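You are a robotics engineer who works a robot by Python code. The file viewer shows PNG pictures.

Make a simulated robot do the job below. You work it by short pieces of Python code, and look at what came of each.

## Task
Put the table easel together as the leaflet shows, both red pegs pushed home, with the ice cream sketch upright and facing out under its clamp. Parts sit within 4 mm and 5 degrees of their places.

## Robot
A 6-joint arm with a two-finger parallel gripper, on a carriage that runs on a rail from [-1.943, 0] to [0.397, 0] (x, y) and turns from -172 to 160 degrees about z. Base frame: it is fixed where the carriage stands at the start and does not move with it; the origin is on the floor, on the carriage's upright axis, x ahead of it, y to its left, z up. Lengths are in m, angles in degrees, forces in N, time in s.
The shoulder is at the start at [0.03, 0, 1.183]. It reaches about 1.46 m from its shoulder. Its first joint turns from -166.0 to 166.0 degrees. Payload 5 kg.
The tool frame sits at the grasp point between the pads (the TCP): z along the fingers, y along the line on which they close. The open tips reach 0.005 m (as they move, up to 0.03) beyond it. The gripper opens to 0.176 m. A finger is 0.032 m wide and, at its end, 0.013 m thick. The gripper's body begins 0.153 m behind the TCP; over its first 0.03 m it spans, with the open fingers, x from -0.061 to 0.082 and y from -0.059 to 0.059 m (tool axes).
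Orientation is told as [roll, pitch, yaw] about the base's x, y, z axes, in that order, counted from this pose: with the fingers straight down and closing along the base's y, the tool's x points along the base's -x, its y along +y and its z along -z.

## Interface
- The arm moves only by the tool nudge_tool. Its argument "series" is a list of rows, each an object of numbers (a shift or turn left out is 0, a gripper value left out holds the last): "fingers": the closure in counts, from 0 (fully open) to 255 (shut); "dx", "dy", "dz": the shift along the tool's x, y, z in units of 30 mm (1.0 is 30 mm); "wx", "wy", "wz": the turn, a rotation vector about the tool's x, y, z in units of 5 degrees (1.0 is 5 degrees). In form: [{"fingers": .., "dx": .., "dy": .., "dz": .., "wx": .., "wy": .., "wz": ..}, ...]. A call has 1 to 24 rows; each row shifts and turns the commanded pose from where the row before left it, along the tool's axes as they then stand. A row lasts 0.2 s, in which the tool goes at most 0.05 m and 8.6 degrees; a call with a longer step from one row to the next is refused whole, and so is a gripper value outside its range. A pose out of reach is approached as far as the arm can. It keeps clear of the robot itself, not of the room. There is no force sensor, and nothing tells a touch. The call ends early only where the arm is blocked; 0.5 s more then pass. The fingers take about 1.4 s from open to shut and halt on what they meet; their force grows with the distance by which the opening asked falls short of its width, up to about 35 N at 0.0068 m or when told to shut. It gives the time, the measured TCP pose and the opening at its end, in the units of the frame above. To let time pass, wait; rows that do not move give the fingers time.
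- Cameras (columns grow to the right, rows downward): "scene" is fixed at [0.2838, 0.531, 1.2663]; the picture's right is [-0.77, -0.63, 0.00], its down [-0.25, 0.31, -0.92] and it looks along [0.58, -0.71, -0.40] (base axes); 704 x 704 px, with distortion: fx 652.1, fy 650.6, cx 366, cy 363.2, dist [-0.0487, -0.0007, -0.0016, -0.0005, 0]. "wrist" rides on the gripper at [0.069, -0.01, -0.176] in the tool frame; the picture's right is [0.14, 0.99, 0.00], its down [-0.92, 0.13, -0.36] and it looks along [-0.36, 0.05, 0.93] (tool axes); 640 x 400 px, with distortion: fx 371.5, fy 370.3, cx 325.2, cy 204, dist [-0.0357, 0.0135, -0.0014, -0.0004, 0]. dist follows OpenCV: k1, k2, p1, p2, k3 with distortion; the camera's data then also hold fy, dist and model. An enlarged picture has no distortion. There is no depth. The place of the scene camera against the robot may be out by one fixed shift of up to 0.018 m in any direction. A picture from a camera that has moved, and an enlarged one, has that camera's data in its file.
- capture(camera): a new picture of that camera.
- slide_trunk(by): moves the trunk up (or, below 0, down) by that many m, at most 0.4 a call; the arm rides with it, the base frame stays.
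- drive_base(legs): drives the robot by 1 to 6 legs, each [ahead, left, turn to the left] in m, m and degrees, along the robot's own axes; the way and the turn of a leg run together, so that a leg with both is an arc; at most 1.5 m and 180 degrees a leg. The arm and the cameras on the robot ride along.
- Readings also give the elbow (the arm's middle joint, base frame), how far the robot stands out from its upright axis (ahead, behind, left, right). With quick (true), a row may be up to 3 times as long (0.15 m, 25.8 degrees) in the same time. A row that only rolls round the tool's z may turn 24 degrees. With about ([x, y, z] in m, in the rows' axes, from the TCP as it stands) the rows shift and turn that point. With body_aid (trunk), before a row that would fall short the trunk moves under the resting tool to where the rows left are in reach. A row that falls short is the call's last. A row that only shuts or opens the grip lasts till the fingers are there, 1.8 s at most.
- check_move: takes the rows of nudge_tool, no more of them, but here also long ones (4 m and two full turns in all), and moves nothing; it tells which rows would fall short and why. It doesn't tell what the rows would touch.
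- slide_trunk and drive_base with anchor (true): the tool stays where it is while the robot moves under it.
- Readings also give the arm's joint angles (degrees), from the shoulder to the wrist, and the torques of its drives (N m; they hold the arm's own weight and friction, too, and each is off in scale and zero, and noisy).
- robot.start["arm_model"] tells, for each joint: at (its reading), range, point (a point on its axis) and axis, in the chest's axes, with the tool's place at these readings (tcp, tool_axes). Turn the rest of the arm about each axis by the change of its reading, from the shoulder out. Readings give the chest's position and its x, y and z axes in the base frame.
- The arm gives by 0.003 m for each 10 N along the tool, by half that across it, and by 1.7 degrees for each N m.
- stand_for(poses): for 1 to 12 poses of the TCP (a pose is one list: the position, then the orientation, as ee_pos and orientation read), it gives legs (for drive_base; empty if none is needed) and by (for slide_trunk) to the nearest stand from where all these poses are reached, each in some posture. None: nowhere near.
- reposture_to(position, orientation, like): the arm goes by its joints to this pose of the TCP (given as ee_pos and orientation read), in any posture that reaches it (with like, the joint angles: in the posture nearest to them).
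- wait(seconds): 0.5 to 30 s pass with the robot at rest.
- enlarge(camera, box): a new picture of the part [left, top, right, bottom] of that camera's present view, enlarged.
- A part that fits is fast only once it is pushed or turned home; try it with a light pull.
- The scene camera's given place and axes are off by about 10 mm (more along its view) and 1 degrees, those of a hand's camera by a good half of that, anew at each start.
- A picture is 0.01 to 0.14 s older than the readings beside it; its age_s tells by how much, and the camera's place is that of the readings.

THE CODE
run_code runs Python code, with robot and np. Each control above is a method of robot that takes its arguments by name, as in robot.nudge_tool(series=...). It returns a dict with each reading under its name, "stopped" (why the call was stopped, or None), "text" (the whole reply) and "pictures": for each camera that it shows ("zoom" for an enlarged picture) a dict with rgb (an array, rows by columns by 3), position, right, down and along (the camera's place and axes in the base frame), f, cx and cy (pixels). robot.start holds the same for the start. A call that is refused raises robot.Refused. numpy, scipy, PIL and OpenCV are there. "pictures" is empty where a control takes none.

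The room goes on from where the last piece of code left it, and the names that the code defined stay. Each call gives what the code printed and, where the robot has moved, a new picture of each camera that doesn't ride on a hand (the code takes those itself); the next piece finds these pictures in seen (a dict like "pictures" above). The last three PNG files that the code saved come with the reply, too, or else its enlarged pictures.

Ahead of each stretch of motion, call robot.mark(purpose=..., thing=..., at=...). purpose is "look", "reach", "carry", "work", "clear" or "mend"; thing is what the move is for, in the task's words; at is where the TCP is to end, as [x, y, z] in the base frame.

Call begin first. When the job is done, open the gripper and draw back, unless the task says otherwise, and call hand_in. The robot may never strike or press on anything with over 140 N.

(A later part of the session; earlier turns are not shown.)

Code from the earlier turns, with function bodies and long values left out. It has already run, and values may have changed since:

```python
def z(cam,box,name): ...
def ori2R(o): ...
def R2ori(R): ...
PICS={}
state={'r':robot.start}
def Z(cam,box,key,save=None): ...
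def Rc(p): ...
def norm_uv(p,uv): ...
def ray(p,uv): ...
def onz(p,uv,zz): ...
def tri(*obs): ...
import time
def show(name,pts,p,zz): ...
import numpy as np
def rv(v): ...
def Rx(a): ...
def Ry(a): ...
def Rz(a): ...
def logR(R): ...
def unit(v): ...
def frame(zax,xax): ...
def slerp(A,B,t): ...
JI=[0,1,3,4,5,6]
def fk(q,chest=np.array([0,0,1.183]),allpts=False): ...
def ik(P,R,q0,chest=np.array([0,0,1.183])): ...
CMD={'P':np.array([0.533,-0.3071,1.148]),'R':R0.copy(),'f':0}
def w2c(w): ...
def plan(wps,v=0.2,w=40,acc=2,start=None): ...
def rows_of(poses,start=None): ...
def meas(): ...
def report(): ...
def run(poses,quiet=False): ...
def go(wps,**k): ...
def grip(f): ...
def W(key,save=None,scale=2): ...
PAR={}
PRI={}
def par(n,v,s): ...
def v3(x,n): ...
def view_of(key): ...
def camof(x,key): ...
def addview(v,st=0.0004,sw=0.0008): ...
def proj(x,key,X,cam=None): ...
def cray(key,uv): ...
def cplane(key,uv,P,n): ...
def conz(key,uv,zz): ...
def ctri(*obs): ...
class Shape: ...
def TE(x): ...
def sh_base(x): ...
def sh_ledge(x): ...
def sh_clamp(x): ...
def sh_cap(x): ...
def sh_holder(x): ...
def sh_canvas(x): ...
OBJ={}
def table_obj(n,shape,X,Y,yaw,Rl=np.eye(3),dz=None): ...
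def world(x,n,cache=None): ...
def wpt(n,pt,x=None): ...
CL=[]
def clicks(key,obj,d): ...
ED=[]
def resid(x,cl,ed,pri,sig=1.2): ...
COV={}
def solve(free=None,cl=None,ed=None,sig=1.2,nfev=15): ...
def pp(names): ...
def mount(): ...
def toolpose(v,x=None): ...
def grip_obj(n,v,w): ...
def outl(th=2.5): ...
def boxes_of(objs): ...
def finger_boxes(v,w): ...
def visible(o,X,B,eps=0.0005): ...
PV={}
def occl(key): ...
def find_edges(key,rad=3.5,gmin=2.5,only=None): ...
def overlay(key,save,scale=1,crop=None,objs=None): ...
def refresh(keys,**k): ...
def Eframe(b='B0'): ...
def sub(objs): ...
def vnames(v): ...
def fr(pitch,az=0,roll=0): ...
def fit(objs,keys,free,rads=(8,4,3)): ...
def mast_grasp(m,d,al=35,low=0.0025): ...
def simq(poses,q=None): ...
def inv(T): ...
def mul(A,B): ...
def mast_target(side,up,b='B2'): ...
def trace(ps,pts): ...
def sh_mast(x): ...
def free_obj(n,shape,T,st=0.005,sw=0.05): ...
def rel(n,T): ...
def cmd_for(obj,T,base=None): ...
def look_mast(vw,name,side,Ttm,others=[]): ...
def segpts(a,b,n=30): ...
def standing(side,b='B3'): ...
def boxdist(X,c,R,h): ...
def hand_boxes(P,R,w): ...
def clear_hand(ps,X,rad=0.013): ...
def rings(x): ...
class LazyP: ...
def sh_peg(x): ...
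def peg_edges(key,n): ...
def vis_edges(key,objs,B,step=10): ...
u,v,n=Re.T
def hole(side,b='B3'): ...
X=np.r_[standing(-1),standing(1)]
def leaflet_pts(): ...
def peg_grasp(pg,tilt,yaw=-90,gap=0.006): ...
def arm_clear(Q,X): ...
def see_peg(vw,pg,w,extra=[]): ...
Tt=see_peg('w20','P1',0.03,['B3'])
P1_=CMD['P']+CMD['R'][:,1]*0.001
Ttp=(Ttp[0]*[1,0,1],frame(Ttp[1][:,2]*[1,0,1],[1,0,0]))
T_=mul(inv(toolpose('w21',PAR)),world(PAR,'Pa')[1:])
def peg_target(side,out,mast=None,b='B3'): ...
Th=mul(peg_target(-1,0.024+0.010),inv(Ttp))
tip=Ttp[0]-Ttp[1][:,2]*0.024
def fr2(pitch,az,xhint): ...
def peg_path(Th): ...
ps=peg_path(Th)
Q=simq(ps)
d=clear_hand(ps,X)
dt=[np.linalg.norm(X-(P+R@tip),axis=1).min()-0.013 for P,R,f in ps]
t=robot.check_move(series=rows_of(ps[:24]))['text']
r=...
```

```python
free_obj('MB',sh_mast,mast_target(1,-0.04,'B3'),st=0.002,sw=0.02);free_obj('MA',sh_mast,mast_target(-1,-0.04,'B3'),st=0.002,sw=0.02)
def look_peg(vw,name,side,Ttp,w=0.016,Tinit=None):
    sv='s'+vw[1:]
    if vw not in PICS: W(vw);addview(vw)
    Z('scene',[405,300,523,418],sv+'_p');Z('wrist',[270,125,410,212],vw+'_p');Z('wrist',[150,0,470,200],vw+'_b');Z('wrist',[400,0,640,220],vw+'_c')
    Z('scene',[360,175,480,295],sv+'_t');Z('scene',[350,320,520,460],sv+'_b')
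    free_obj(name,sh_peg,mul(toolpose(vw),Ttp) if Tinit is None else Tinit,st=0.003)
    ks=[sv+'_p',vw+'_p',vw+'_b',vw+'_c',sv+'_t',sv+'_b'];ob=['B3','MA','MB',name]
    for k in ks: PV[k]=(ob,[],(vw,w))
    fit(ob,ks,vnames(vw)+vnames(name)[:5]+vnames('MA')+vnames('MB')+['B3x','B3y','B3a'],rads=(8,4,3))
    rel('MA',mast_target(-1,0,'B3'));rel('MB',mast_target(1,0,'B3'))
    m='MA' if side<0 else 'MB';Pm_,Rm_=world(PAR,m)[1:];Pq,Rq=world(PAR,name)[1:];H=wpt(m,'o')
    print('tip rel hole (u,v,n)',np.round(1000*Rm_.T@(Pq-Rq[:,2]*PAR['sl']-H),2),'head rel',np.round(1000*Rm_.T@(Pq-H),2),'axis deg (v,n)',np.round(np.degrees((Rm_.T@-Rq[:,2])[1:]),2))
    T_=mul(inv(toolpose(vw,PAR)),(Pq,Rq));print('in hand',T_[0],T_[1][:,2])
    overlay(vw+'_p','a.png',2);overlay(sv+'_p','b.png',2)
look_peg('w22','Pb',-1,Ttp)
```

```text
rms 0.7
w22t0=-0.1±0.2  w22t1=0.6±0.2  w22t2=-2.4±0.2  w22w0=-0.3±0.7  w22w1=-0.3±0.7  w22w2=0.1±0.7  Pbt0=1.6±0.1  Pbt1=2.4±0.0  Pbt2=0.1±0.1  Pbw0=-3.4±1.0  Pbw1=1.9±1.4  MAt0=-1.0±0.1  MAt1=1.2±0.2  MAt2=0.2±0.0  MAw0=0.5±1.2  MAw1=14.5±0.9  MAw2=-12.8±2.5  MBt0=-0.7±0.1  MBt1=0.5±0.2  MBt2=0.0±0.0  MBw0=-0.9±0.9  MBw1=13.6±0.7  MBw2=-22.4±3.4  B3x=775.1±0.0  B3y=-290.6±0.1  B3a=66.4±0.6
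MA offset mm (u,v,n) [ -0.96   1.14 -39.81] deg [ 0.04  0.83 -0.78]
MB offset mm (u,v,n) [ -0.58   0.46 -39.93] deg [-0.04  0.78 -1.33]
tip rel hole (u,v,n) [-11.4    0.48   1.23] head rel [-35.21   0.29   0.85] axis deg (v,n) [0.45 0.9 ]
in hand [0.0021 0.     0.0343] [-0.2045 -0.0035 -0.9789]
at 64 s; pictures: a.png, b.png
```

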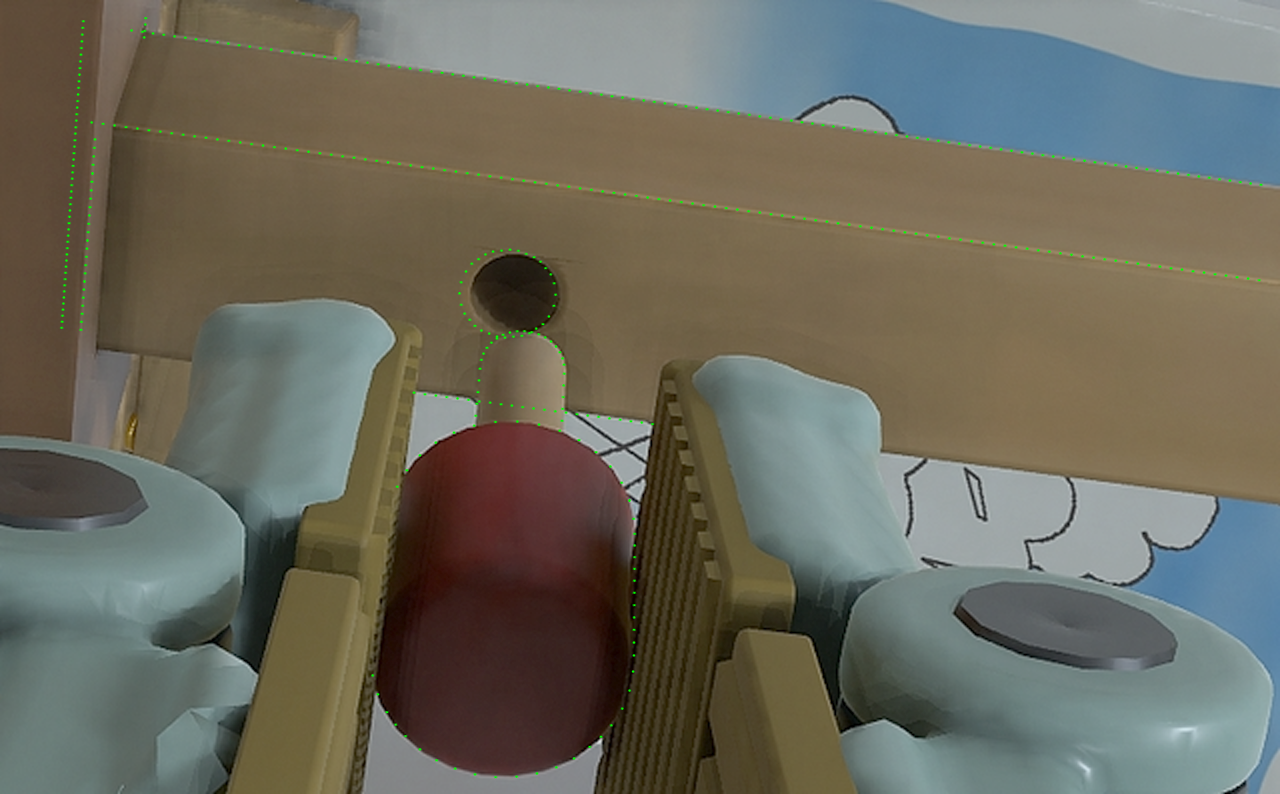

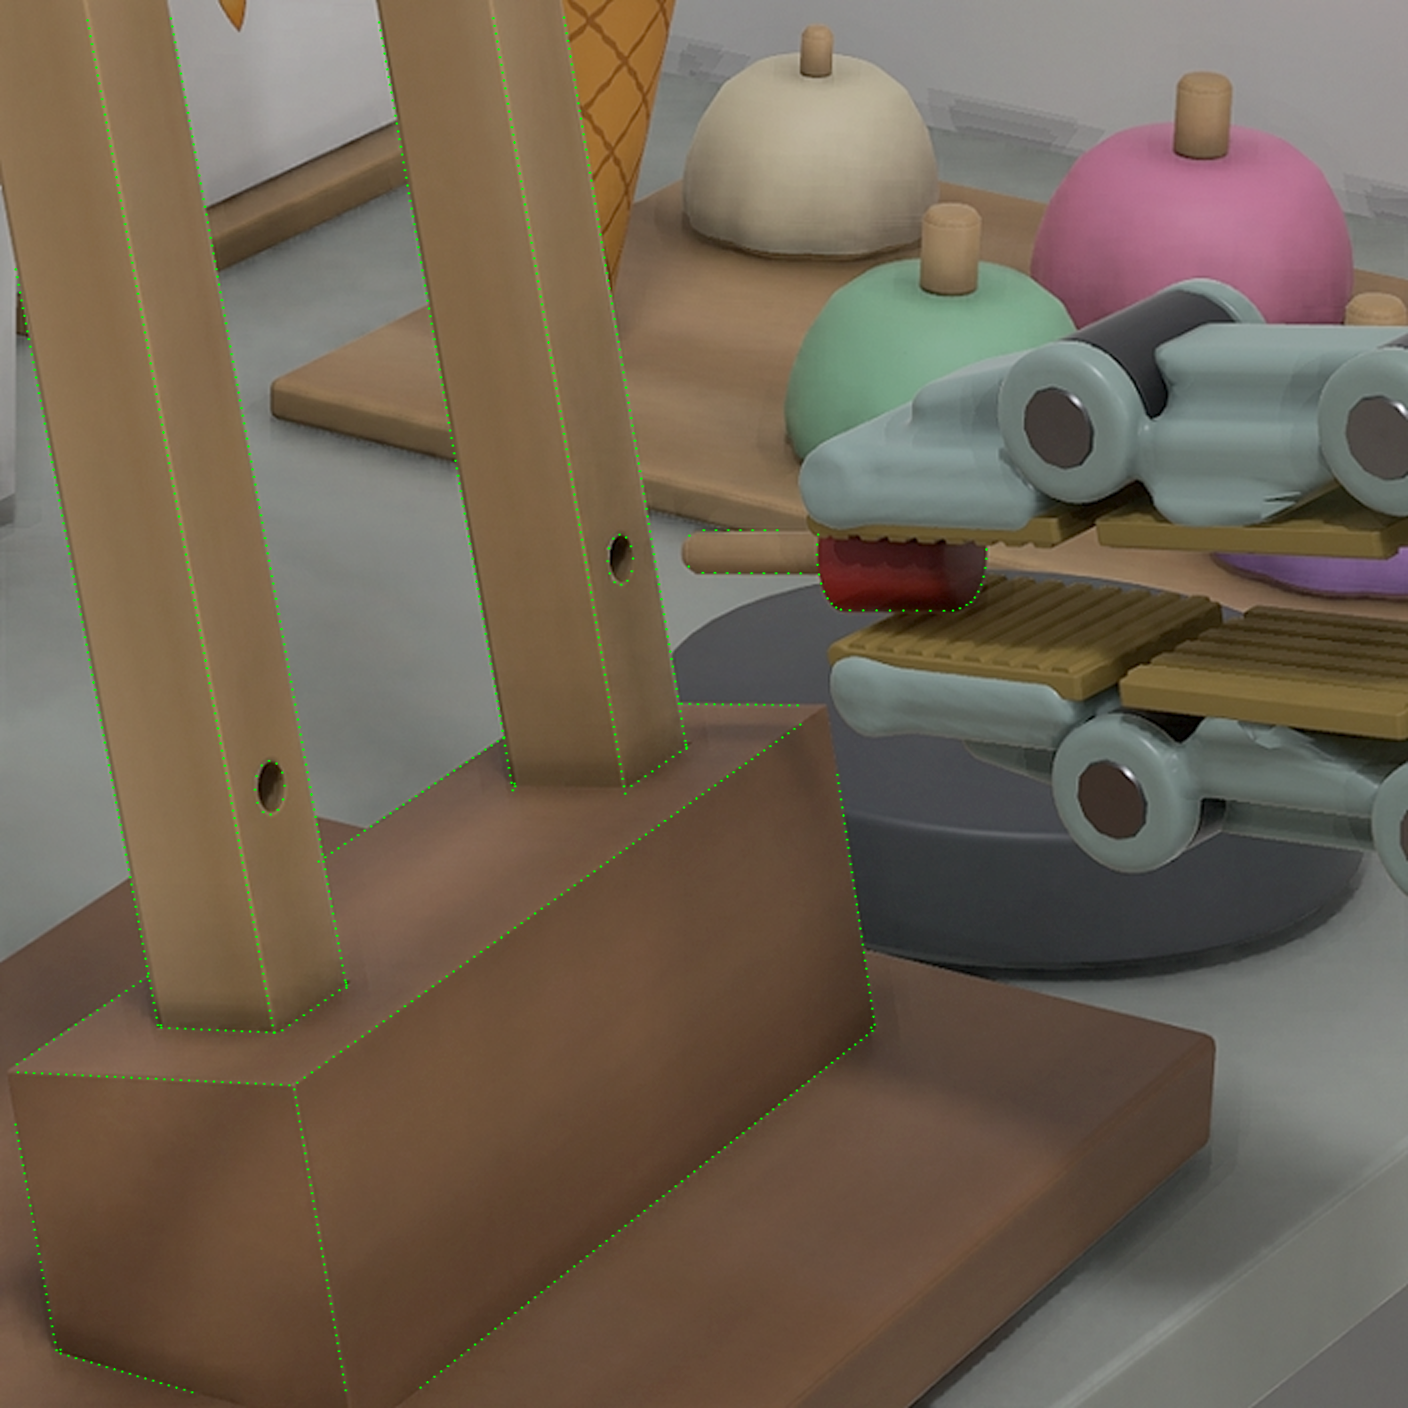

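```python
class Rec(dict):
    def __init__(s,d): super().__init__(d);s.used=set()
    def __getitem__(s,k): s.used.add(k);return dict.__getitem__(s,k)
def solve(free=None,cl=None,ed=None,sig=2.0,nfev=6):
    cl=CL if cl is None else cl; ed=ED if ed is None else ed
    G={}
    for k,o,pt,uv in cl: G.setdefault((k,o),[[],[]])[0].append((pt,uv))
    for k,o,a,b,uvs,wt in ed: G.setdefault((k,o),[[],[]])[1].append((a,b,uvs,wt))
    BL=[]
    for (k,o),(c,e) in G.items():
        names=[p for p,_ in c]+[q for a,b,_,_ in e for q in (a,b)]
        idx=np.concatenate([[i]*len(x[2]) for i,x in enumerate(e)]).astype(int) if e else np.zeros(0,int)
        BL.append((k,o,names,len(c),np.array([uv for _,uv in c]).reshape(-1,2),idx,np.concatenate([x[2] for x in e]) if e else np.zeros((0,2)),np.array([x[3] for x in e])[idx] if e else np.zeros(0)))
    dk={};do={}
    for k,o in G:
        if k not in dk: x=Rec(PAR);camof(x,k);dk[k]=x.used
        if o not in do: x=Rec(PAR);world(x,o);do[o]=x.used
    used=set().union(*dk.values(),*do.values())
    free=[n for n in (PAR if free is None else dict.fromkeys(free)) if n in used]
    def blk(x,b,Wd,Cm):
        k,o,names,nc,cuv,idx,euv,wt=b;s,P,R=Wd[o]
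        uv=proj(x,k,np.array([s.p[n] for n in names])@R.T+P,Cm[k]);r=[((uv[:nc]-cuv)/sig).ravel()]
        if len(idx):
            A=uv[nc::2];B=uv[nc+1::2];t=B-A;t/=np.linalg.norm(t,axis=1)[:,None]+1e-12;d=euv-A[idx];r.append((-d[:,0]*t[idx,1]+d[:,1]*t[idx,0])*wt)
        return np.concatenate(r)
    for it in range(nfev):
        cache={};Wd={o:world(PAR,o,cache) for o in do};Cm={k:camof(PAR,k) for k in dk}
        r0=[blk(PAR,b,Wd,Cm) for b in BL];off=np.r_[0,np.cumsum([len(r) for r in r0])];r=np.concatenate(r0);J=np.zeros((len(r),len(free)))
        for j,nm in enumerate(free):
            x=dict(PAR);x[nm]+=1e-6;W2=dict(Wd);C2=dict(Cm);c2={}
            os_=[o for o in do if nm in do[o]];ks=[k for k in dk if nm in dk[k]]
            for o in os_: W2[o]=world(x,o,c2)
            for k in ks: C2[k]=camof(x,k)
            for i,b in enumerate(BL):
                if b[1] in os_ or b[0] in ks: J[off[i]:off[i+1],j]=(blk(x,b,W2,C2)-r0[i])/1e-6
        w=1/np.sqrt(1+r*r/1.5);ps_=np.array([1/PRI[n][1]**2 for n in free]);pr=np.array([PAR[n]-PRI[n][0] for n in free])
        Hs=J.T@(J*w[:,None])+np.diag(ps_);dx=-np.linalg.solve(Hs,J.T@(r*w)+ps_*pr)
        for n_,d_ in zip(free,dx): PAR[n_]+=d_
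        if np.abs(dx).max()<2e-5: break
    COV.update(zip(free,np.sqrt(np.diag(np.linalg.inv(Hs)))));return float(np.sqrt(np.mean(r*r)))
import re
def addview(v,st=0.0008,sw=0.0012):
    for i in range(3): par(f'{v}t{i}',0,st);par(f'{v}w{i}',0,sw)
for k in PAR:
    if re.fullmatch(r'w\d+t\d',k): PRI[k]=(0,0.0008)
    if re.fullmatch(r'w\d+w\d',k): PRI[k]=(0,0.0012)
for m in ('MA','MB'):
    for i in range(3): PRI[f'{m}t{i}']=(0,0.0003)
# the base shifted slightly between steps: keep only pictures whose base pose is settled
drop=[k for k in PV if view_of(k)[1:] in ('11','12','13','14')]
for k in drop: PV.pop(k)
table_obj('B4',sh_base,0.7756,-0.2909,3.65)
for k in PV:
    if view_of(k)[1:]=='17' and 'B3' in PV[k][0]: PV[k]=(['B4','Mf'],PV[k][1],PV[k][2])
PV['w10_c']=(['V0'],['Ma'],('w10',0.018));PV['s10_c']=(['V0'],['Ma'],('w10',0.018));PV['w17_c']=(['V0'],['MA'],('w17',0.018))
clicks('w10_c','V0',{'b---':(460/2,79/2),'b-+-':(943/2,166/2),'b--+':(244/2,722/2)});PRI['vz']=(0.005,0.005)
print(solve(['V0x','V0y','V0a','va','vb','vh','vz'],cl=[c for c in CL if c[1]=='V0'],ed=[]));pp(['V0x','V0y','V0a','va','vb','vh','vz'])
ED[:]=[]
t0=time.time()
for rad in (5,3):
    refresh(list(PV),rad=rad);print(solve(nfev=4),time.time()-t0)
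pp([k for k in PAR if not re.match(r'w\d|G\d|M[a-g][tw]',k)])
pp([k for k in PAR if re.match(r'w\d+t',k)])
def peg_report(name,side,vw):
    rel('MA',mast_target(-1,0,'B3'));rel('MB',mast_target(1,0,'B3'))
    m='MA' if side<0 else 'MB';Pm_,Rm_=world(PAR,m)[1:];Pq,Rq=world(PAR,name)[1:];H=wpt(m,'o')
    print('tip rel hole (u,v,n)',np.round(1000*Rm_.T@(Pq-Rq[:,2]*PAR['sl']-H),2),'head rel',np.round(1000*Rm_.T@(Pq-H),2),'axis deg (v,n)',np.round(np.degrees((Rm_.T@-Rq[:,2])[1:]),2))
    T_=mul(inv(toolpose(vw,PAR)),(Pq,Rq));print('in hand',T_[0],T_[1][:,2])
peg_report('Pb',-1,'w22');overlay('w22_p','a.png',2)
```

```text
0.3281281222793071
V0x=991.7±0.8  V0y=-433.9±0.7  V0a=-4.7±8.1  va=4.7±0.4  vb=64.6±0.5  vh=179.4±0.6  vz=6.3±0.6
0.9591271360428154 11.350266218185425
0.630987380961804 21.693406343460083
st0=-31.7±0.7  sw0=12.4±0.2  wt0=0.7±0.1  ww0=-3.6±0.4  st1=-2.1±0.7  sw1=0.2±0.6  wt1=-1.4±0.2  ww1=-3.1±0.4  st2=19.4±0.4  sw2=20.0±0.3  wt2=4.4±0.3  ww2=0.1±0.5  zt=798.7±0.2  pa=79.1±0.3  pb=99.5±0.3  ph=19.8±0.0  bx=-7.0±0.3  bz=63.0±0.1  ba=21.9±0.0  bb=75.0±0.1  hs=48.1±0.0  hh=9.3±0.0  hu=0.1±0.0  mw=9.0±0.0  ml=335.9±0.3  mc=5.9±0.0  me=6.0±0.0  mh=70.3±0.1  mr=3.4±0.0  la=29.0±0.0  lb=85.1±0.1  lh=25.9±0.0  lu=11.0±0.0  lhh=9.6±0.0  lipf=-16.0±0.6  lipb=-11.0±10.0  lipy=73.7±0.3  liph=5.2±0.5  lsy=66.6±0.9  lsb=0.9±0.7  ca=22.8±0.0  cb=75.0±0.1  ch=23.9±0.1  cu=4.7±0.0  chh=9.6±0.0  cf=6.0±10.0  ka=17.3±0.0  kb=69.9±0.1  kh=24.0±0.1  oa=14.0±0.0  ob=39.9±0.0  oh=27.8±0.0  oy=22.0±0.0  va=4.7±0.0  vb=65.0±0.1  vh=179.5±0.5  vz=6.5±0.4  th=208.4±0.5  B0x=781.4±0.3  B0y=-237.5±0.2  B0a=3075.3±0.7  M1x=711.8±0.3  M1y=233.7±0.4  M1a=19.3±0.6  M2x=789.9±0.3  M2y=231.2±0.4  M2a=12.3±0.6  L0x=852.7±0.3  L0y=156.9±0.4  L0a=50.4±0.6  C0x=929.5±0.3  C0y=165.4±0.4  C0a=-20.8±0.7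  K0x=935.3±0.3  K0y=-13.4±0.3  K0a=11.5±1.0  H0x=841.8±0.2  H0y=-43.0±0.2  H0a=0.5±1.0  V0x=991.7±0.3  V0y=-433.6±0.3  V0a=-1.8±1.5  gx=16.0±0.1  ghx=17.5±0.2  ghx2=17.3±0.3  B1x=769.9±0.3  B1y=-263.9±0.2  B1a=3076.0±0.8  B2x=776.5±0.3  B2y=-289.6±0.2  B2a=70.2±0.7  mc0=4.0±0.0  me0=6.9±0.0  B3x=775.1±0.3  B3y=-290.1±0.2  B3a=65.7±0.7  MAt0=-0.1±0.2  MAw0=0.0±1.4  MAt1=-0.1±0.2  MAw1=12.7±1.0  MAt2=0.3±0.2  MAw2=-11.2±2.6  qr=7.9±0.0  ql=18.1±0.0  sr=3.0±0.0  sl=24.0±0.0  P1x=898.0±0.2  P1y=-176.3±0.2  P1a=139.8±16.6  P2x=942.6±0.2  P2y=-172.2±0.2  P2a=26.4±52.4  Pat0=0.5±0.5  Paw0=-11.1±1.5  Pat1=0.1±0.5  Paw1=9.5±2.0  Pat2=-0.5±0.4  Paw2=-32.7±42.9  MBt0=0.0±0.2  MBw0=-0.8±1.0  MBt1=-0.3±0.2  MBw1=12.4±0.8  MBt2=0.3±0.2  MBw2=-23.2±3.4  Pbt0=0.1±0.2  Pbw0=-2.1±1.1  Pbt1=2.8±0.2  Pbw1=0.2±1.7  Pbt2=-0.8±0.2  Pbw2=36.7±23.7  B4x=775.5±0.3  B4y=-290.3±0.2  B4a=63.3±0.8
w0t0=-0.5±0.3  w0t1=1.3±0.4  w0t2=-0.1±0.4  w1t0=0.1±0.3  w1t1=-0.2±0.3  w1t2=0.4±0.3  w2t0=-0.2±0.2  w2t1=0.0±0.3  w2t2=-0.3±0.2  w3t0=-0.0±0.4  w3t1=0.0±0.4  w3t2=0.0±0.4  w4t0=0.0±0.4  w4t1=0.0±0.4  w4t2=0.0±0.4  w5t0=-0.1±0.3  w5t1=0.6±0.3  w5t2=0.0±0.2  w6t0=0.1±0.3  w6t1=0.6±0.4  w6t2=0.4±0.3  w7t0=0.5±0.3  w7t1=-0.5±0.3  w7t2=0.1±0.2  w8t0=0.3±0.3  w8t1=0.4±0.3  w8t2=-0.1±0.2  w9t0=0.0±0.0  w9t1=0.0±0.0  w9t2=0.0±0.0  w10t0=0.0±0.2  w10t1=0.1±0.3  w10t2=-0.4±0.2  w11t0=-1.0±0.1  w11t1=-0.6±0.2  w11t2=-0.5±0.1  w12t0=-0.1±0.1  w12t1=-0.3±0.2  w12t2=-0.5±0.1  w13t0=0.6±0.1  w13t1=-0.3±0.2  w13t2=-0.7±0.1  w14t0=-0.9±0.1  w14t1=-0.5±0.2  w14t2=-1.3±0.1  w15t0=0.0±0.3  w15t1=-0.3±0.3  w15t2=0.4±0.2  w16t0=0.8±0.3  w16t1=-0.2±0.3  w16t2=0.3±0.2  w17t0=-1.1±0.2  w17t1=0.1±0.2  w17t2=-0.0±0.2  w18t0=-1.6±0.3  w18t1=-0.8±0.3  w18t2=-1.3±0.2  w19t0=0.8±0.3  w19t1=0.0±0.3  w19t2=-0.8±0.3  w20t0=1.3±0.3  w20t1=1.3±0.3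  w20t2=0.7±0.2  w21t0=-0.2±0.5  w21t1=0.1±0.5  w21t2=-1.1±0.4  w22t0=-0.3±0.3  w22t1=-0.2±0.3  w22t2=-2.5±0.3
MA offset mm (u,v,n) [  0.09  -0.57 -40.11] deg [ 0.    0.73 -0.65]
MB offset mm (u,v,n) [  0.19  -0.77 -40.12] deg [-0.04  0.71 -1.33]
tip rel hole (u,v,n) [-11.1    0.23   0.78] head rel [-35.09   0.04   0.47] axis deg (v,n) [0.45 0.73]
in hand [0.0016 0.0001 0.0356] [-0.2062 -0.0038 -0.9785]
at 64 s; pictures: a.png
```

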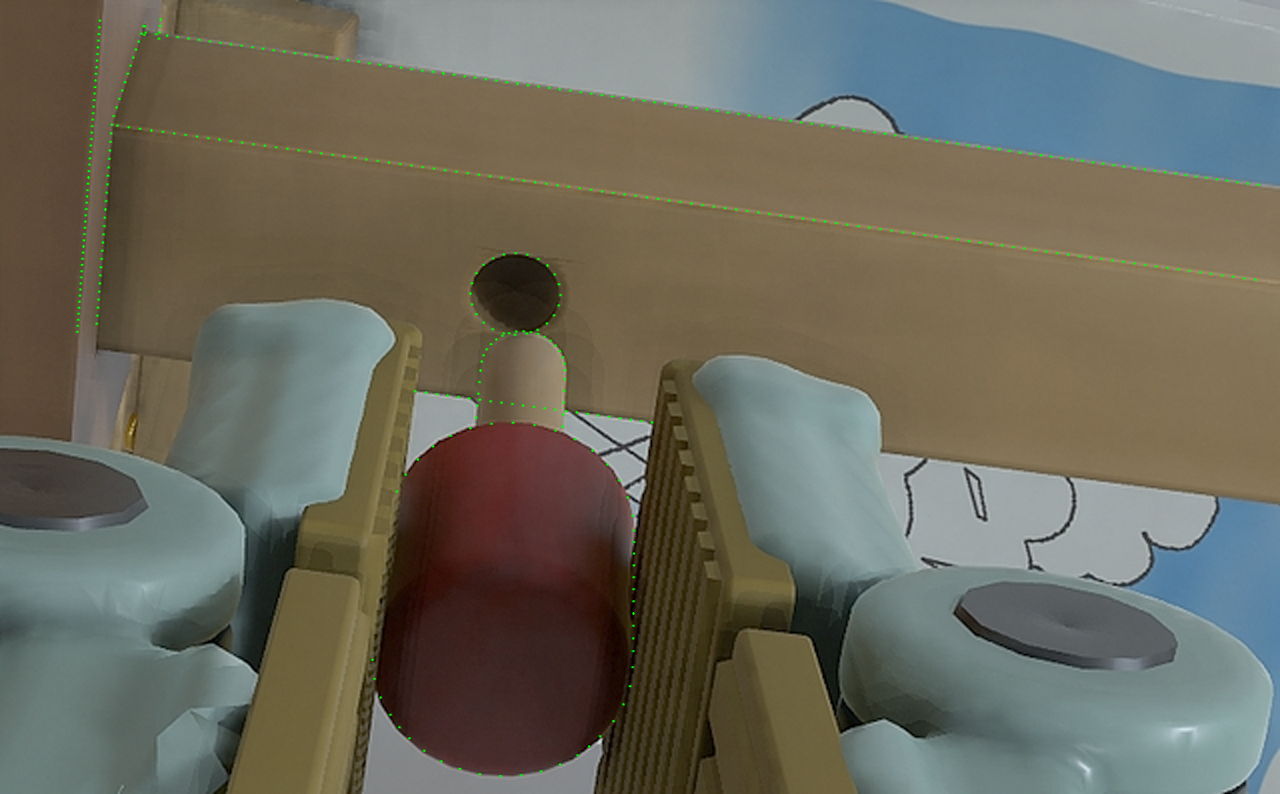

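```python
def peg_cmd(name,side,tip_out,dv=0,dn=0):
    m='MA' if side<0 else 'MB';Rm_=world(PAR,m)[2];Re=Eframe('B3')[1]
    ax=unit(np.cross(Re[:,1],Rm_[:,2]));H=wpt(m,'o')+Re[:,1]*dv+Rm_[:,2]*dn
    Pq,Rq=world(PAR,name)[1:];a=-Rq[:,2];D=rv(np.cross(a,ax));tipw=Pq+a*PAR['sl']
    return H-ax*tip_out+D@(CMD['P']-tipw),D@CMD['R'],ax
def look_peg(vw,name,side,Ttp,w=0.016,Tinit=None,hand=True):
    sv='s'+vw[1:]
    if vw not in PICS: W(vw);addview(vw)
    Z('scene',[400,300,518,418],sv+'_p');Z('wrist',[270,125,410,212],vw+'_p');Z('wrist',[150,0,470,200] if side<0 else [150,60,470,260],vw+'_b');Z('wrist',[400,0,640,220] if side<0 else [400,120,640,340],vw+'_c')
    Z('scene',[360,175,480,295],sv+'_t');Z('scene',[350,320,520,460],sv+'_b')
    free_obj(name,sh_peg,mul(toolpose(vw),Ttp) if Tinit is None else Tinit,st=0.003);PRI[name+'w2']=(0,1e-4)
    ks=[sv+'_p',vw+'_p',vw+'_b',vw+'_c',sv+'_t',sv+'_b'];ob=['B3','MA','MB',name]
    for k in ks: PV[k]=(ob,[],(vw,w))
    old=[PAR[k] for k in ('B3x','B3y','B3a')]
    for rad in (12,8,5,3,3):
        refresh(ks,rad=rad);e=solve(vnames(vw)+vnames(name)+vnames('MA')+vnames('MB')+['B3x','B3y','B3a'],cl=[],ed=[e for e in ED if e[0] in ks])
    print('rms',round(e,2),'base moved',np.round(1000*(np.array([PAR[k] for k in ('B3x','B3y','B3a')])-old),2));pp(vnames(vw))
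    peg_report(name,side,vw);overlay(vw+'_p','a.png',2);overlay(sv+'_p','b.png',2)
# masts ride on the base from now on
def on_base(n,shape,T,st,sw):
    for i in range(3): par(f'{n}t{i}',0,st);par(f'{n}w{i}',0,sw)
    def pose(x):
        B=OBJ['B3'][1](x);E=mul(B,TE(x));return mul(E,(T[0]+T[1]@v3(x,n+'t'),T[1]@rv(v3(x,n+'w'))))
    OBJ[n]=(shape,pose)
for m,sd in (('MA',-1),('MB',1)):
    on_base(m,sh_mast,(np.array([0,sd*PAR['hs'],-0.04]),np.eye(3)),0.0004,0.015);PAR[m+'w1']=0.0125
Pn,Rn,ax=peg_cmd('Pb',-1,0.0012)
r=go([dict(P=Pn,R=Rn)],v=0.02,acc=1)
Ttp=mul(inv(toolpose('w22',PAR)),world(PAR,'Pb')[1:])
look_peg('w23','Pc',-1,Ttp)
```

```text
t 65.4 ee [ 0.7097 -0.3371  0.9079] ori [77.4, -2.3, -97.8] grip 0.0157 stopped None
  meas-cmd mm [-1.4 -0.1  3. ] deg [ 0.27  0.16 -0.15] q [39.0, 61.4, 0.0, 140.1, 150.0, 95.9, -103.3] tau [3.78, -80.08, -0.39, 5.7, -0.06, 1.48, 0.85] chest [0.0003, -0.0004, 1.1622]
rms 0.64 base moved [ 0.08 -0.14  0.66]
w23t0=-0.7±0.2  w23t1=-1.1±0.3  w23t2=-1.4±0.2  w23w0=0.0±1.0  w23w1=-0.7±0.7  w23w2=-0.4±0.7
MA offset mm (u,v,n) [  0.04  -0.57 -40.13] deg [-0.06  0.7  -0.47]
MB offset mm (u,v,n) [  0.24  -0.75 -40.11] deg [-0.09  0.67 -1.28]
tip rel hole (u,v,n) [-2.29  0.92 -1.53] head rel [-26.28   0.75  -1.56] axis deg (v,n) [0.41 0.08]
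in hand [0.0016 0.0001 0.0355] [-0.2055 -0.0049 -0.9786]
at 65 s; pictures: scene, a.png, b.png
```

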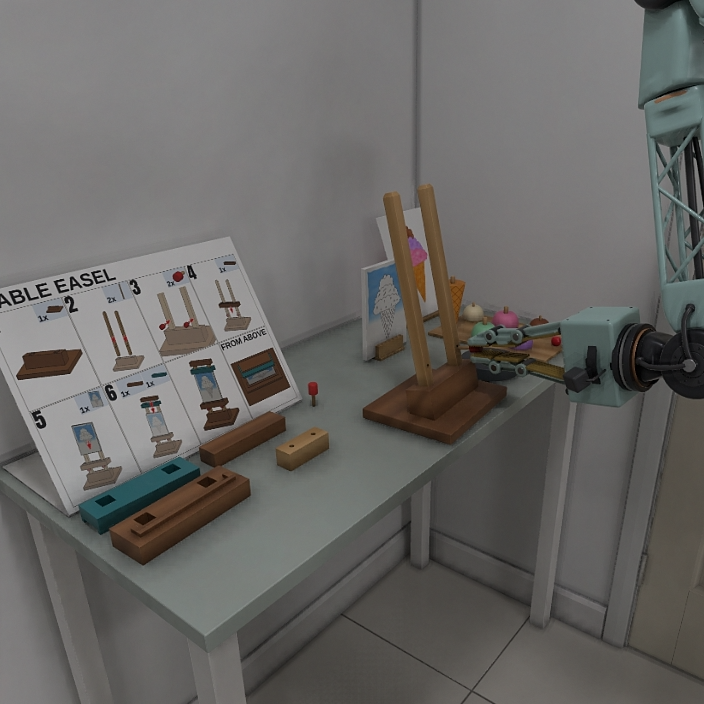

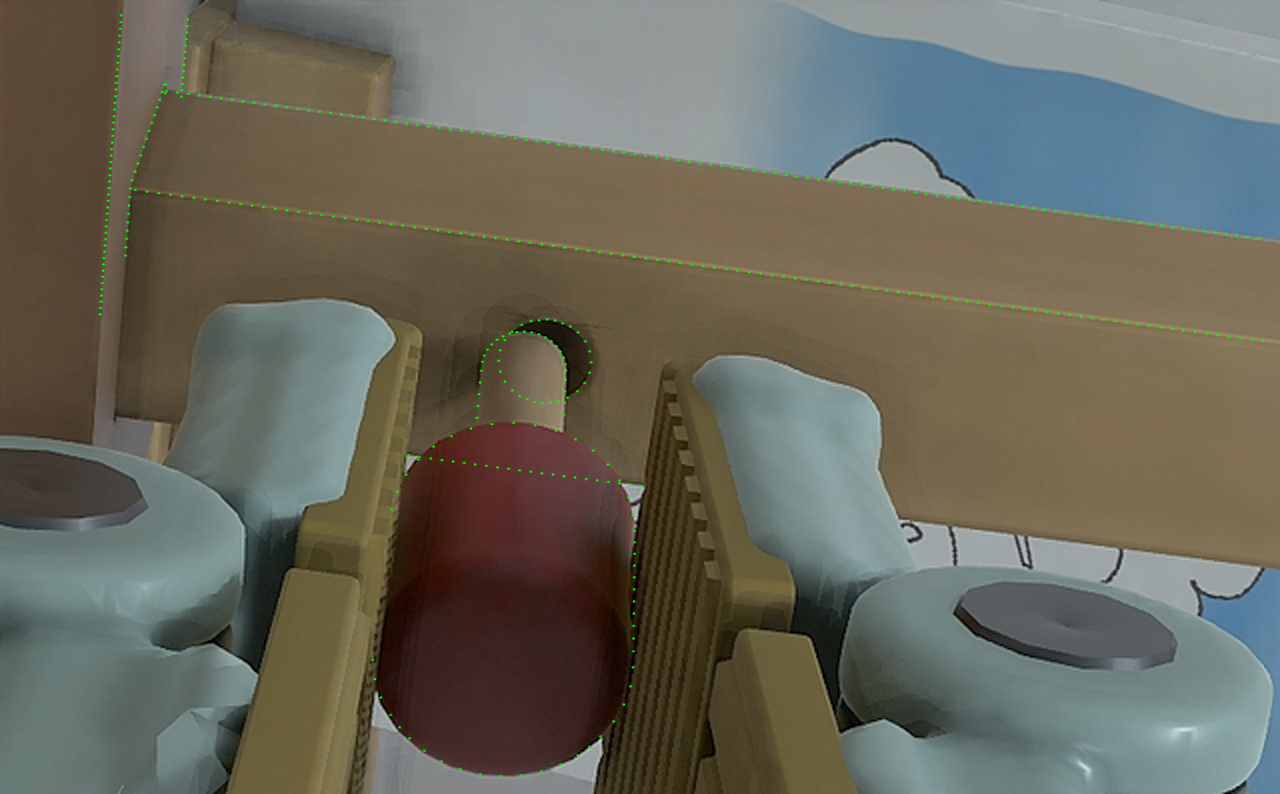

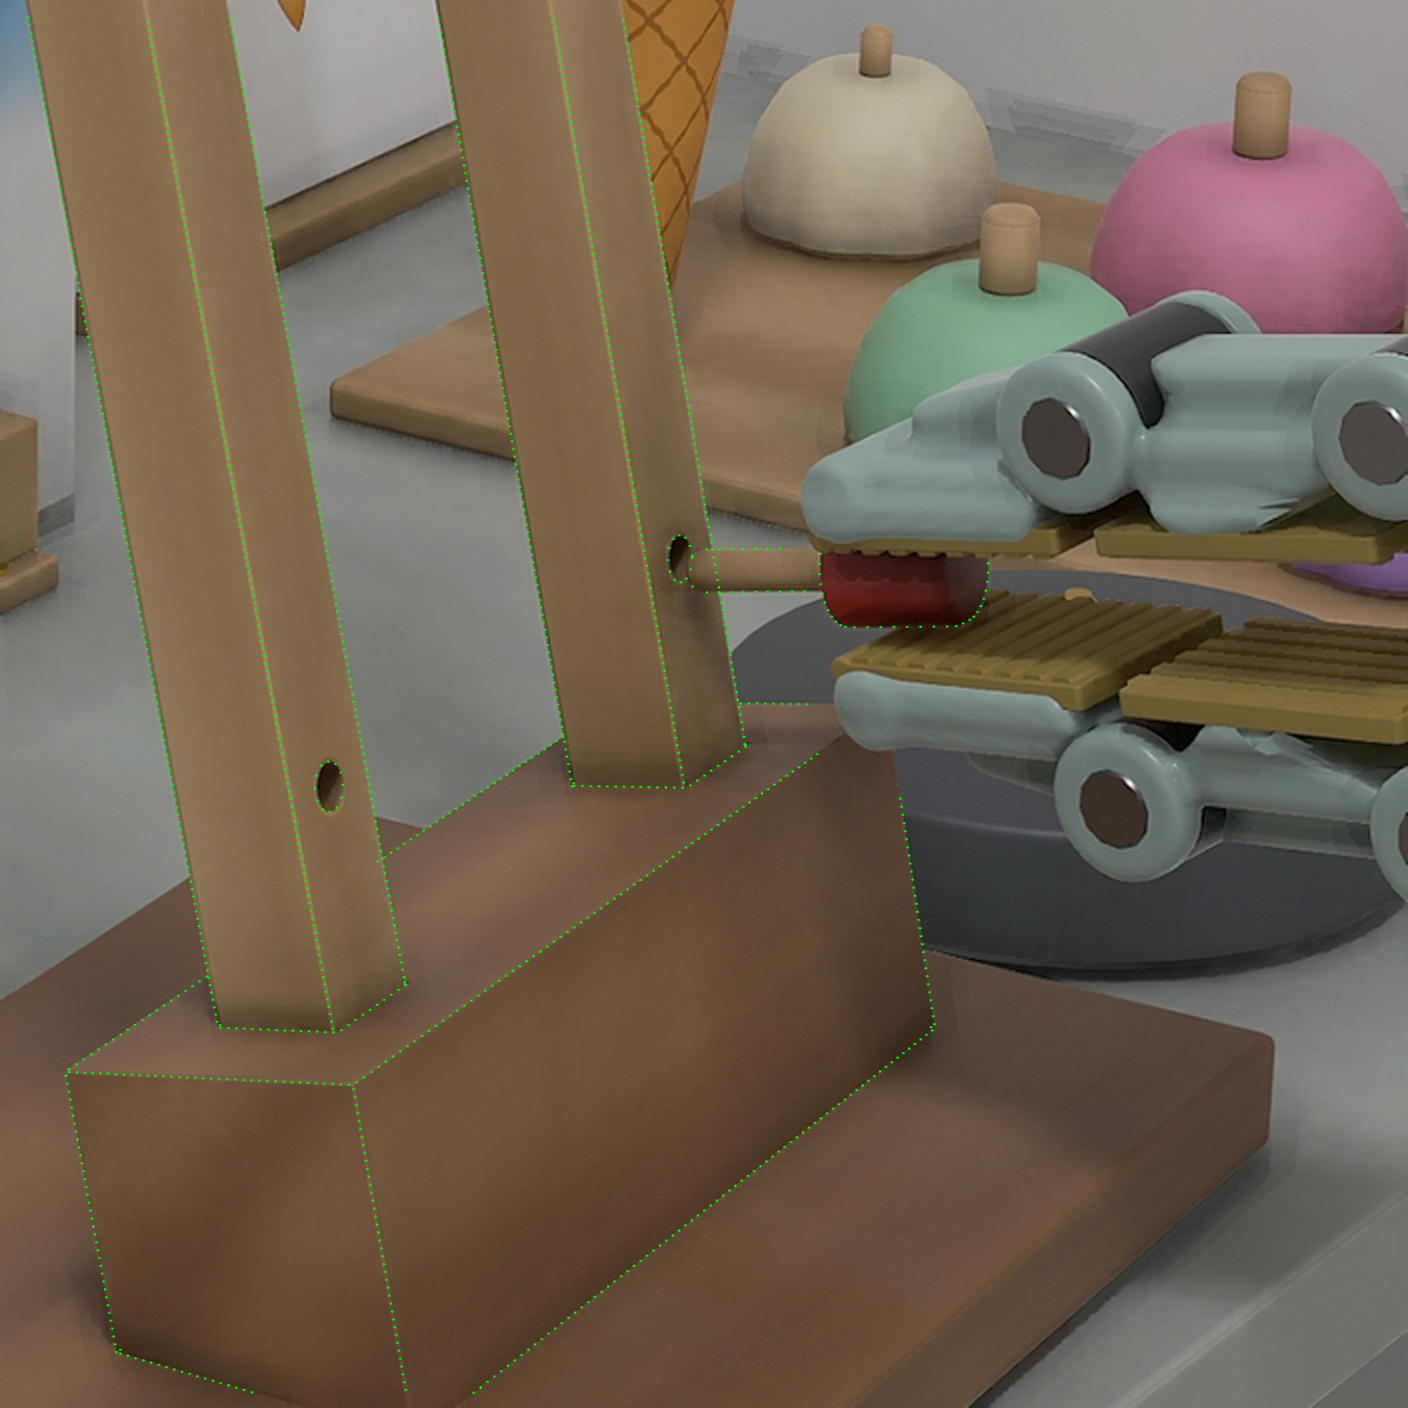

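```python
Pn,Rn,ax=peg_cmd('Pc',-1,0.0003)
r=go([dict(P=Pn)],v=0.015,acc=0)
look_peg('w24','Pd',-1,Ttp)
```

```text
t 65.9 ee [ 0.7135 -0.338   0.9074] ori [77.3, -2.5, -97.8] grip 0.0157 stopped None
  meas-cmd mm [ 0.1 -0.2  1.4] deg [ 0.08  0.29 -0.16] q [38.8, 61.2, 0.0, 139.8, 150.1, 95.5, -102.9] tau [3.74, -79.19, 1.75, 6.03, 0.12, 1.43, 0.93] chest [0.0002, -0.0004, 1.1622]
rms 0.69 base moved [-0.   -0.01  0.22]
w24t0=-1.2±0.2  w24t1=0.3±0.3  w24t2=-1.1±0.2  w24w0=0.0±1.0  w24w1=-0.5±0.7  w24w2=0.6±0.7
MA offset mm (u,v,n) [ -0.03  -0.43 -40.16] deg [-0.03  0.71 -0.49]
MB offset mm (u,v,n) [  0.21  -0.66 -40.11] deg [-0.07  0.68 -1.2 ]
tip rel hole (u,v,n) [ 0.22 -0.28  0.05] head rel [-23.77  -0.47   0.02] axis deg (v,n) [0.44 0.07]
in hand [0.0016 0.0001 0.0356] [-0.2051 -0.0049 -0.9787]
at 66 s; pictures: scene, a.png, b.png
```

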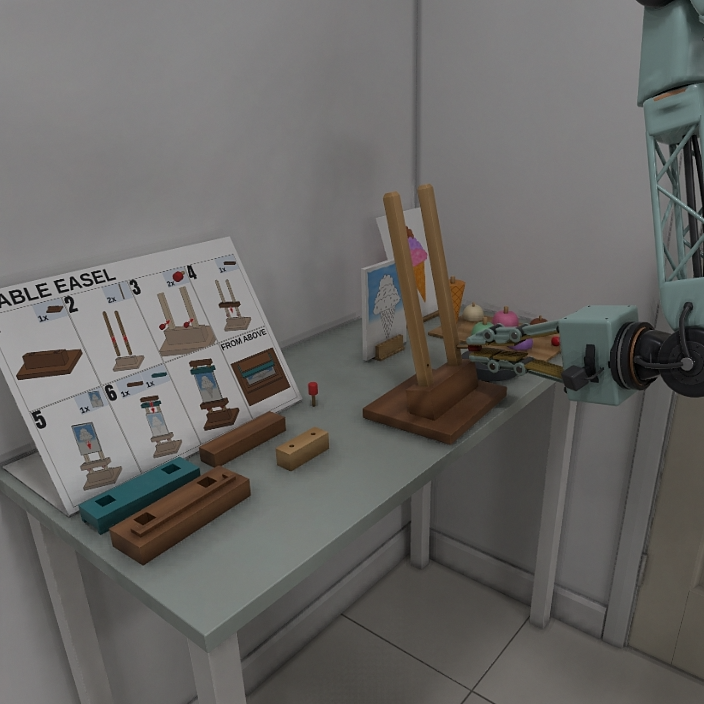

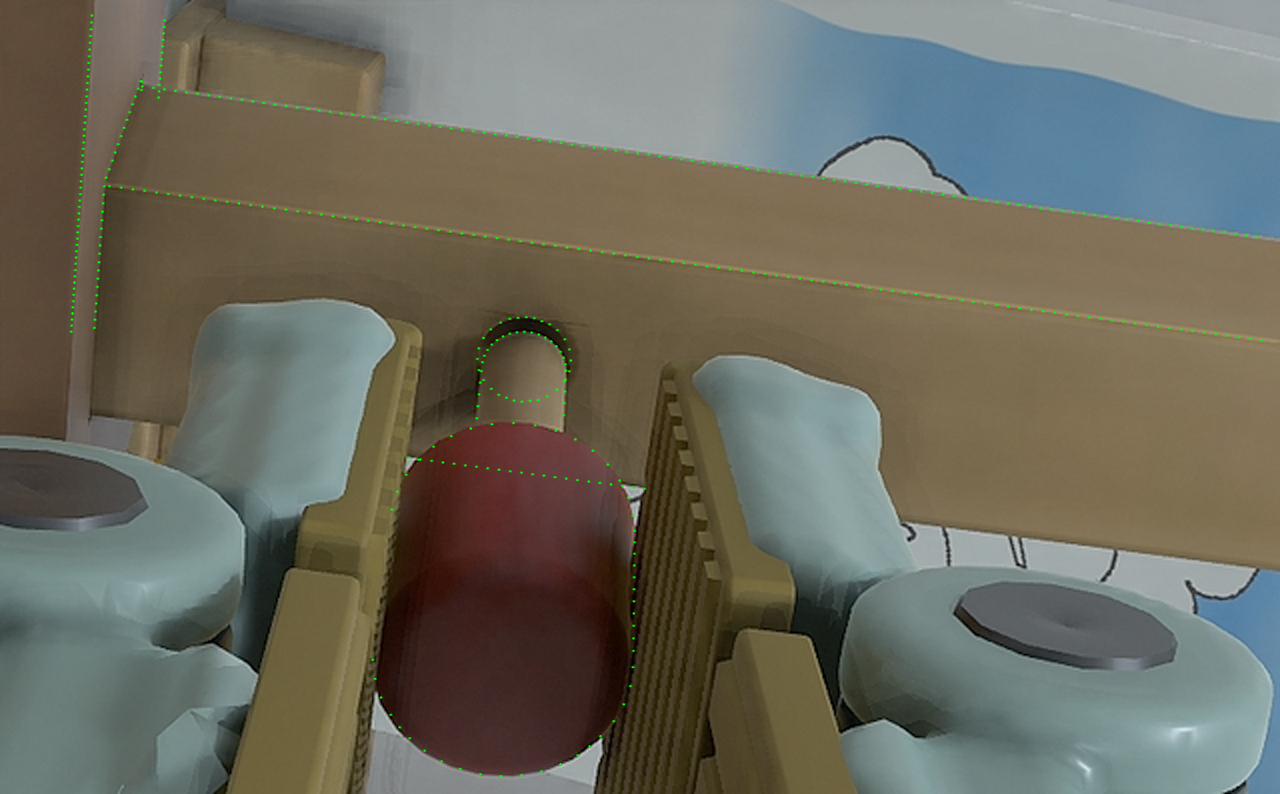

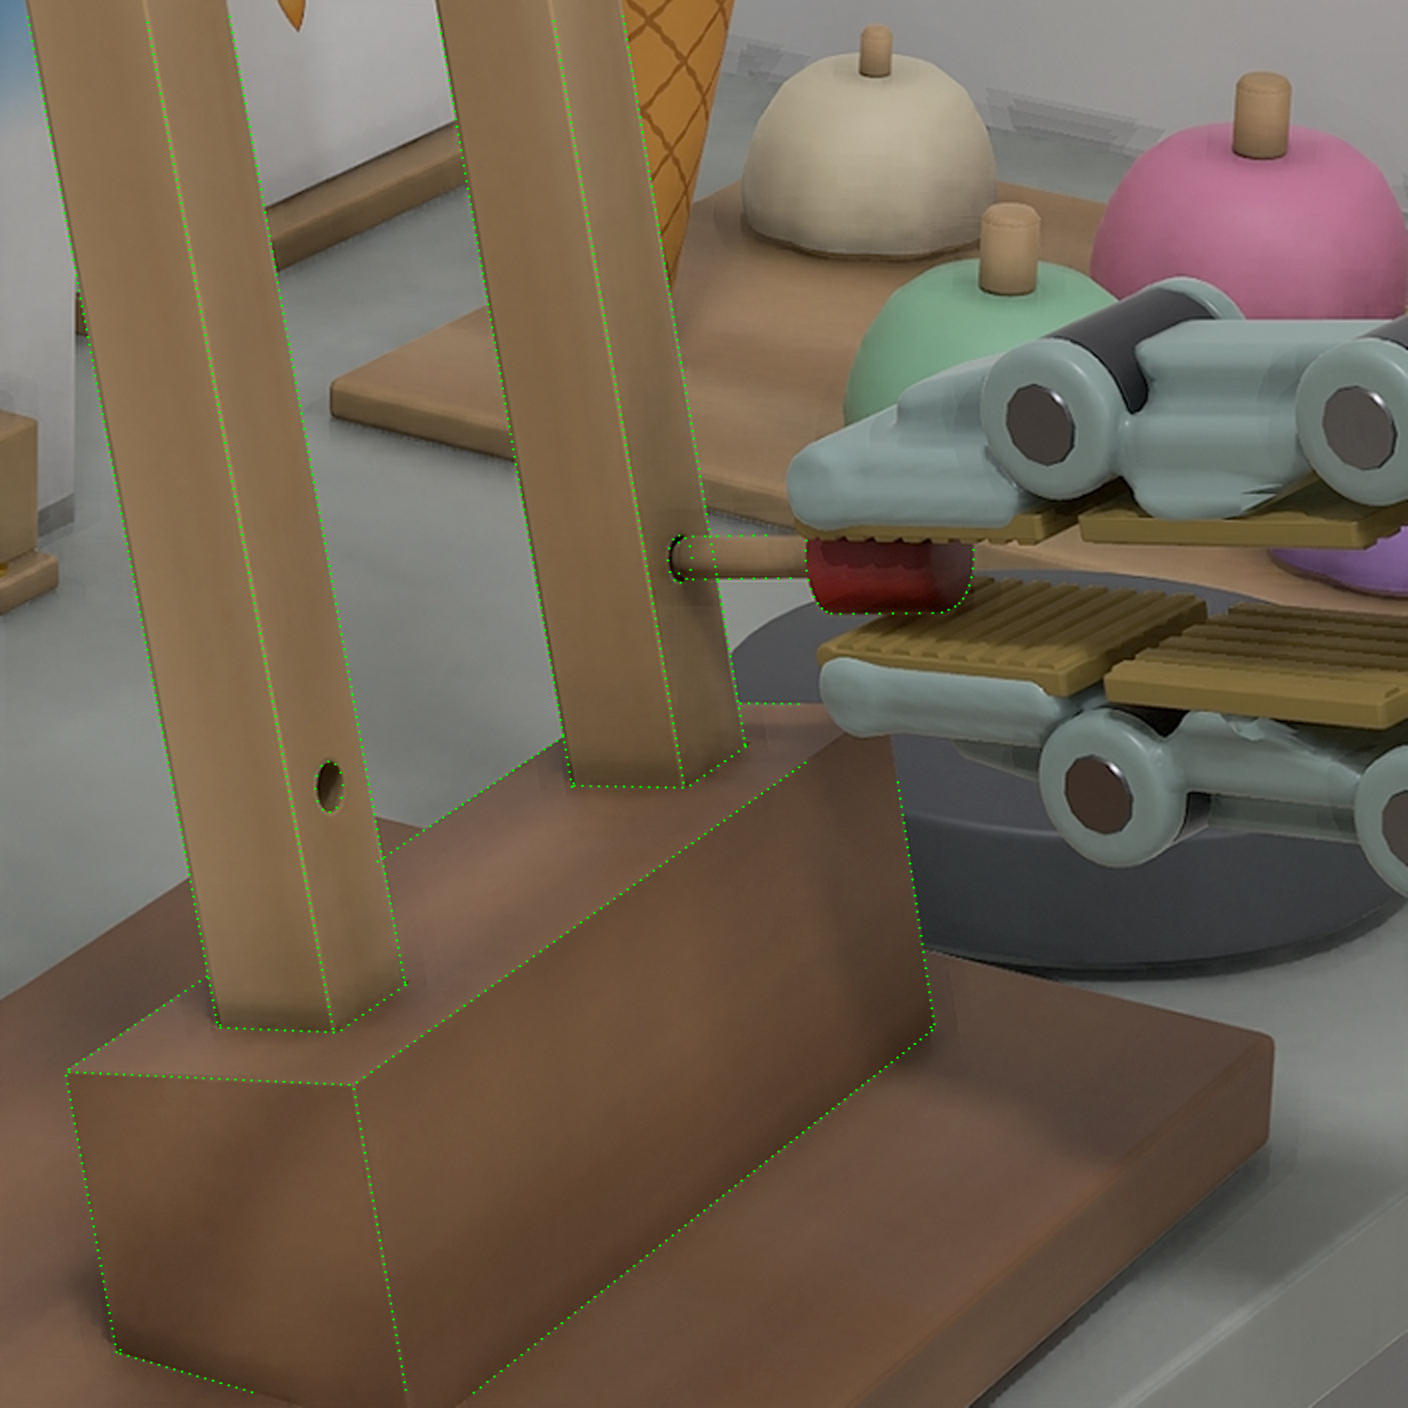

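```python
robot.mark(purpose='work',thing='first red peg',at=(CMD['P']+ax*0.024).tolist())
r=go([dict(P=CMD['P']+ax*0.015+v*0.0002)],v=0.018,acc=1)
look_peg('w25','Pe',-1,Ttp)
```

```text
t 67.4 ee [ 0.7283 -0.3369  0.9043] ori [77.3, -2.5, -97.8] grip 0.0157 stopped None
  meas-cmd mm [ 0.3 -0.3  1.6] deg [ 0.08  0.29 -0.16] q [37.6, 61.1, 0.0, 138.4, 151.4, 94.5, -101.9] tau [3.02, -82.05, -2.25, 5.49, -0.18, 1.91, 0.8] chest [0.0003, -0.0002, 1.1622]
rms 0.65 base moved [ 0.31 -0.26  4.  ]
w25t0=-1.6±0.2  w25t1=-0.2±0.3  w25t2=-1.5±0.2  w25w0=-1.6±1.1  w25w1=-0.8±0.7  w25w2=0.6±0.7
MA offset mm (u,v,n) [  0.07  -0.48 -40.07] deg [ 0.37  0.75 -0.5 ]
MB offset mm (u,v,n) [  0.3   -0.79 -40.1 ] deg [-0.13  0.65 -1.32]
tip rel hole (u,v,n) [14.61  1.05  0.18] head rel [-9.36  0.23  0.25] axis deg (v,n) [ 1.95 -0.17]
in hand [0.0016 0.0001 0.0362] [-0.2342  0.0005 -0.9722]
at 67 s; pictures: scene, a.png, b.png
```

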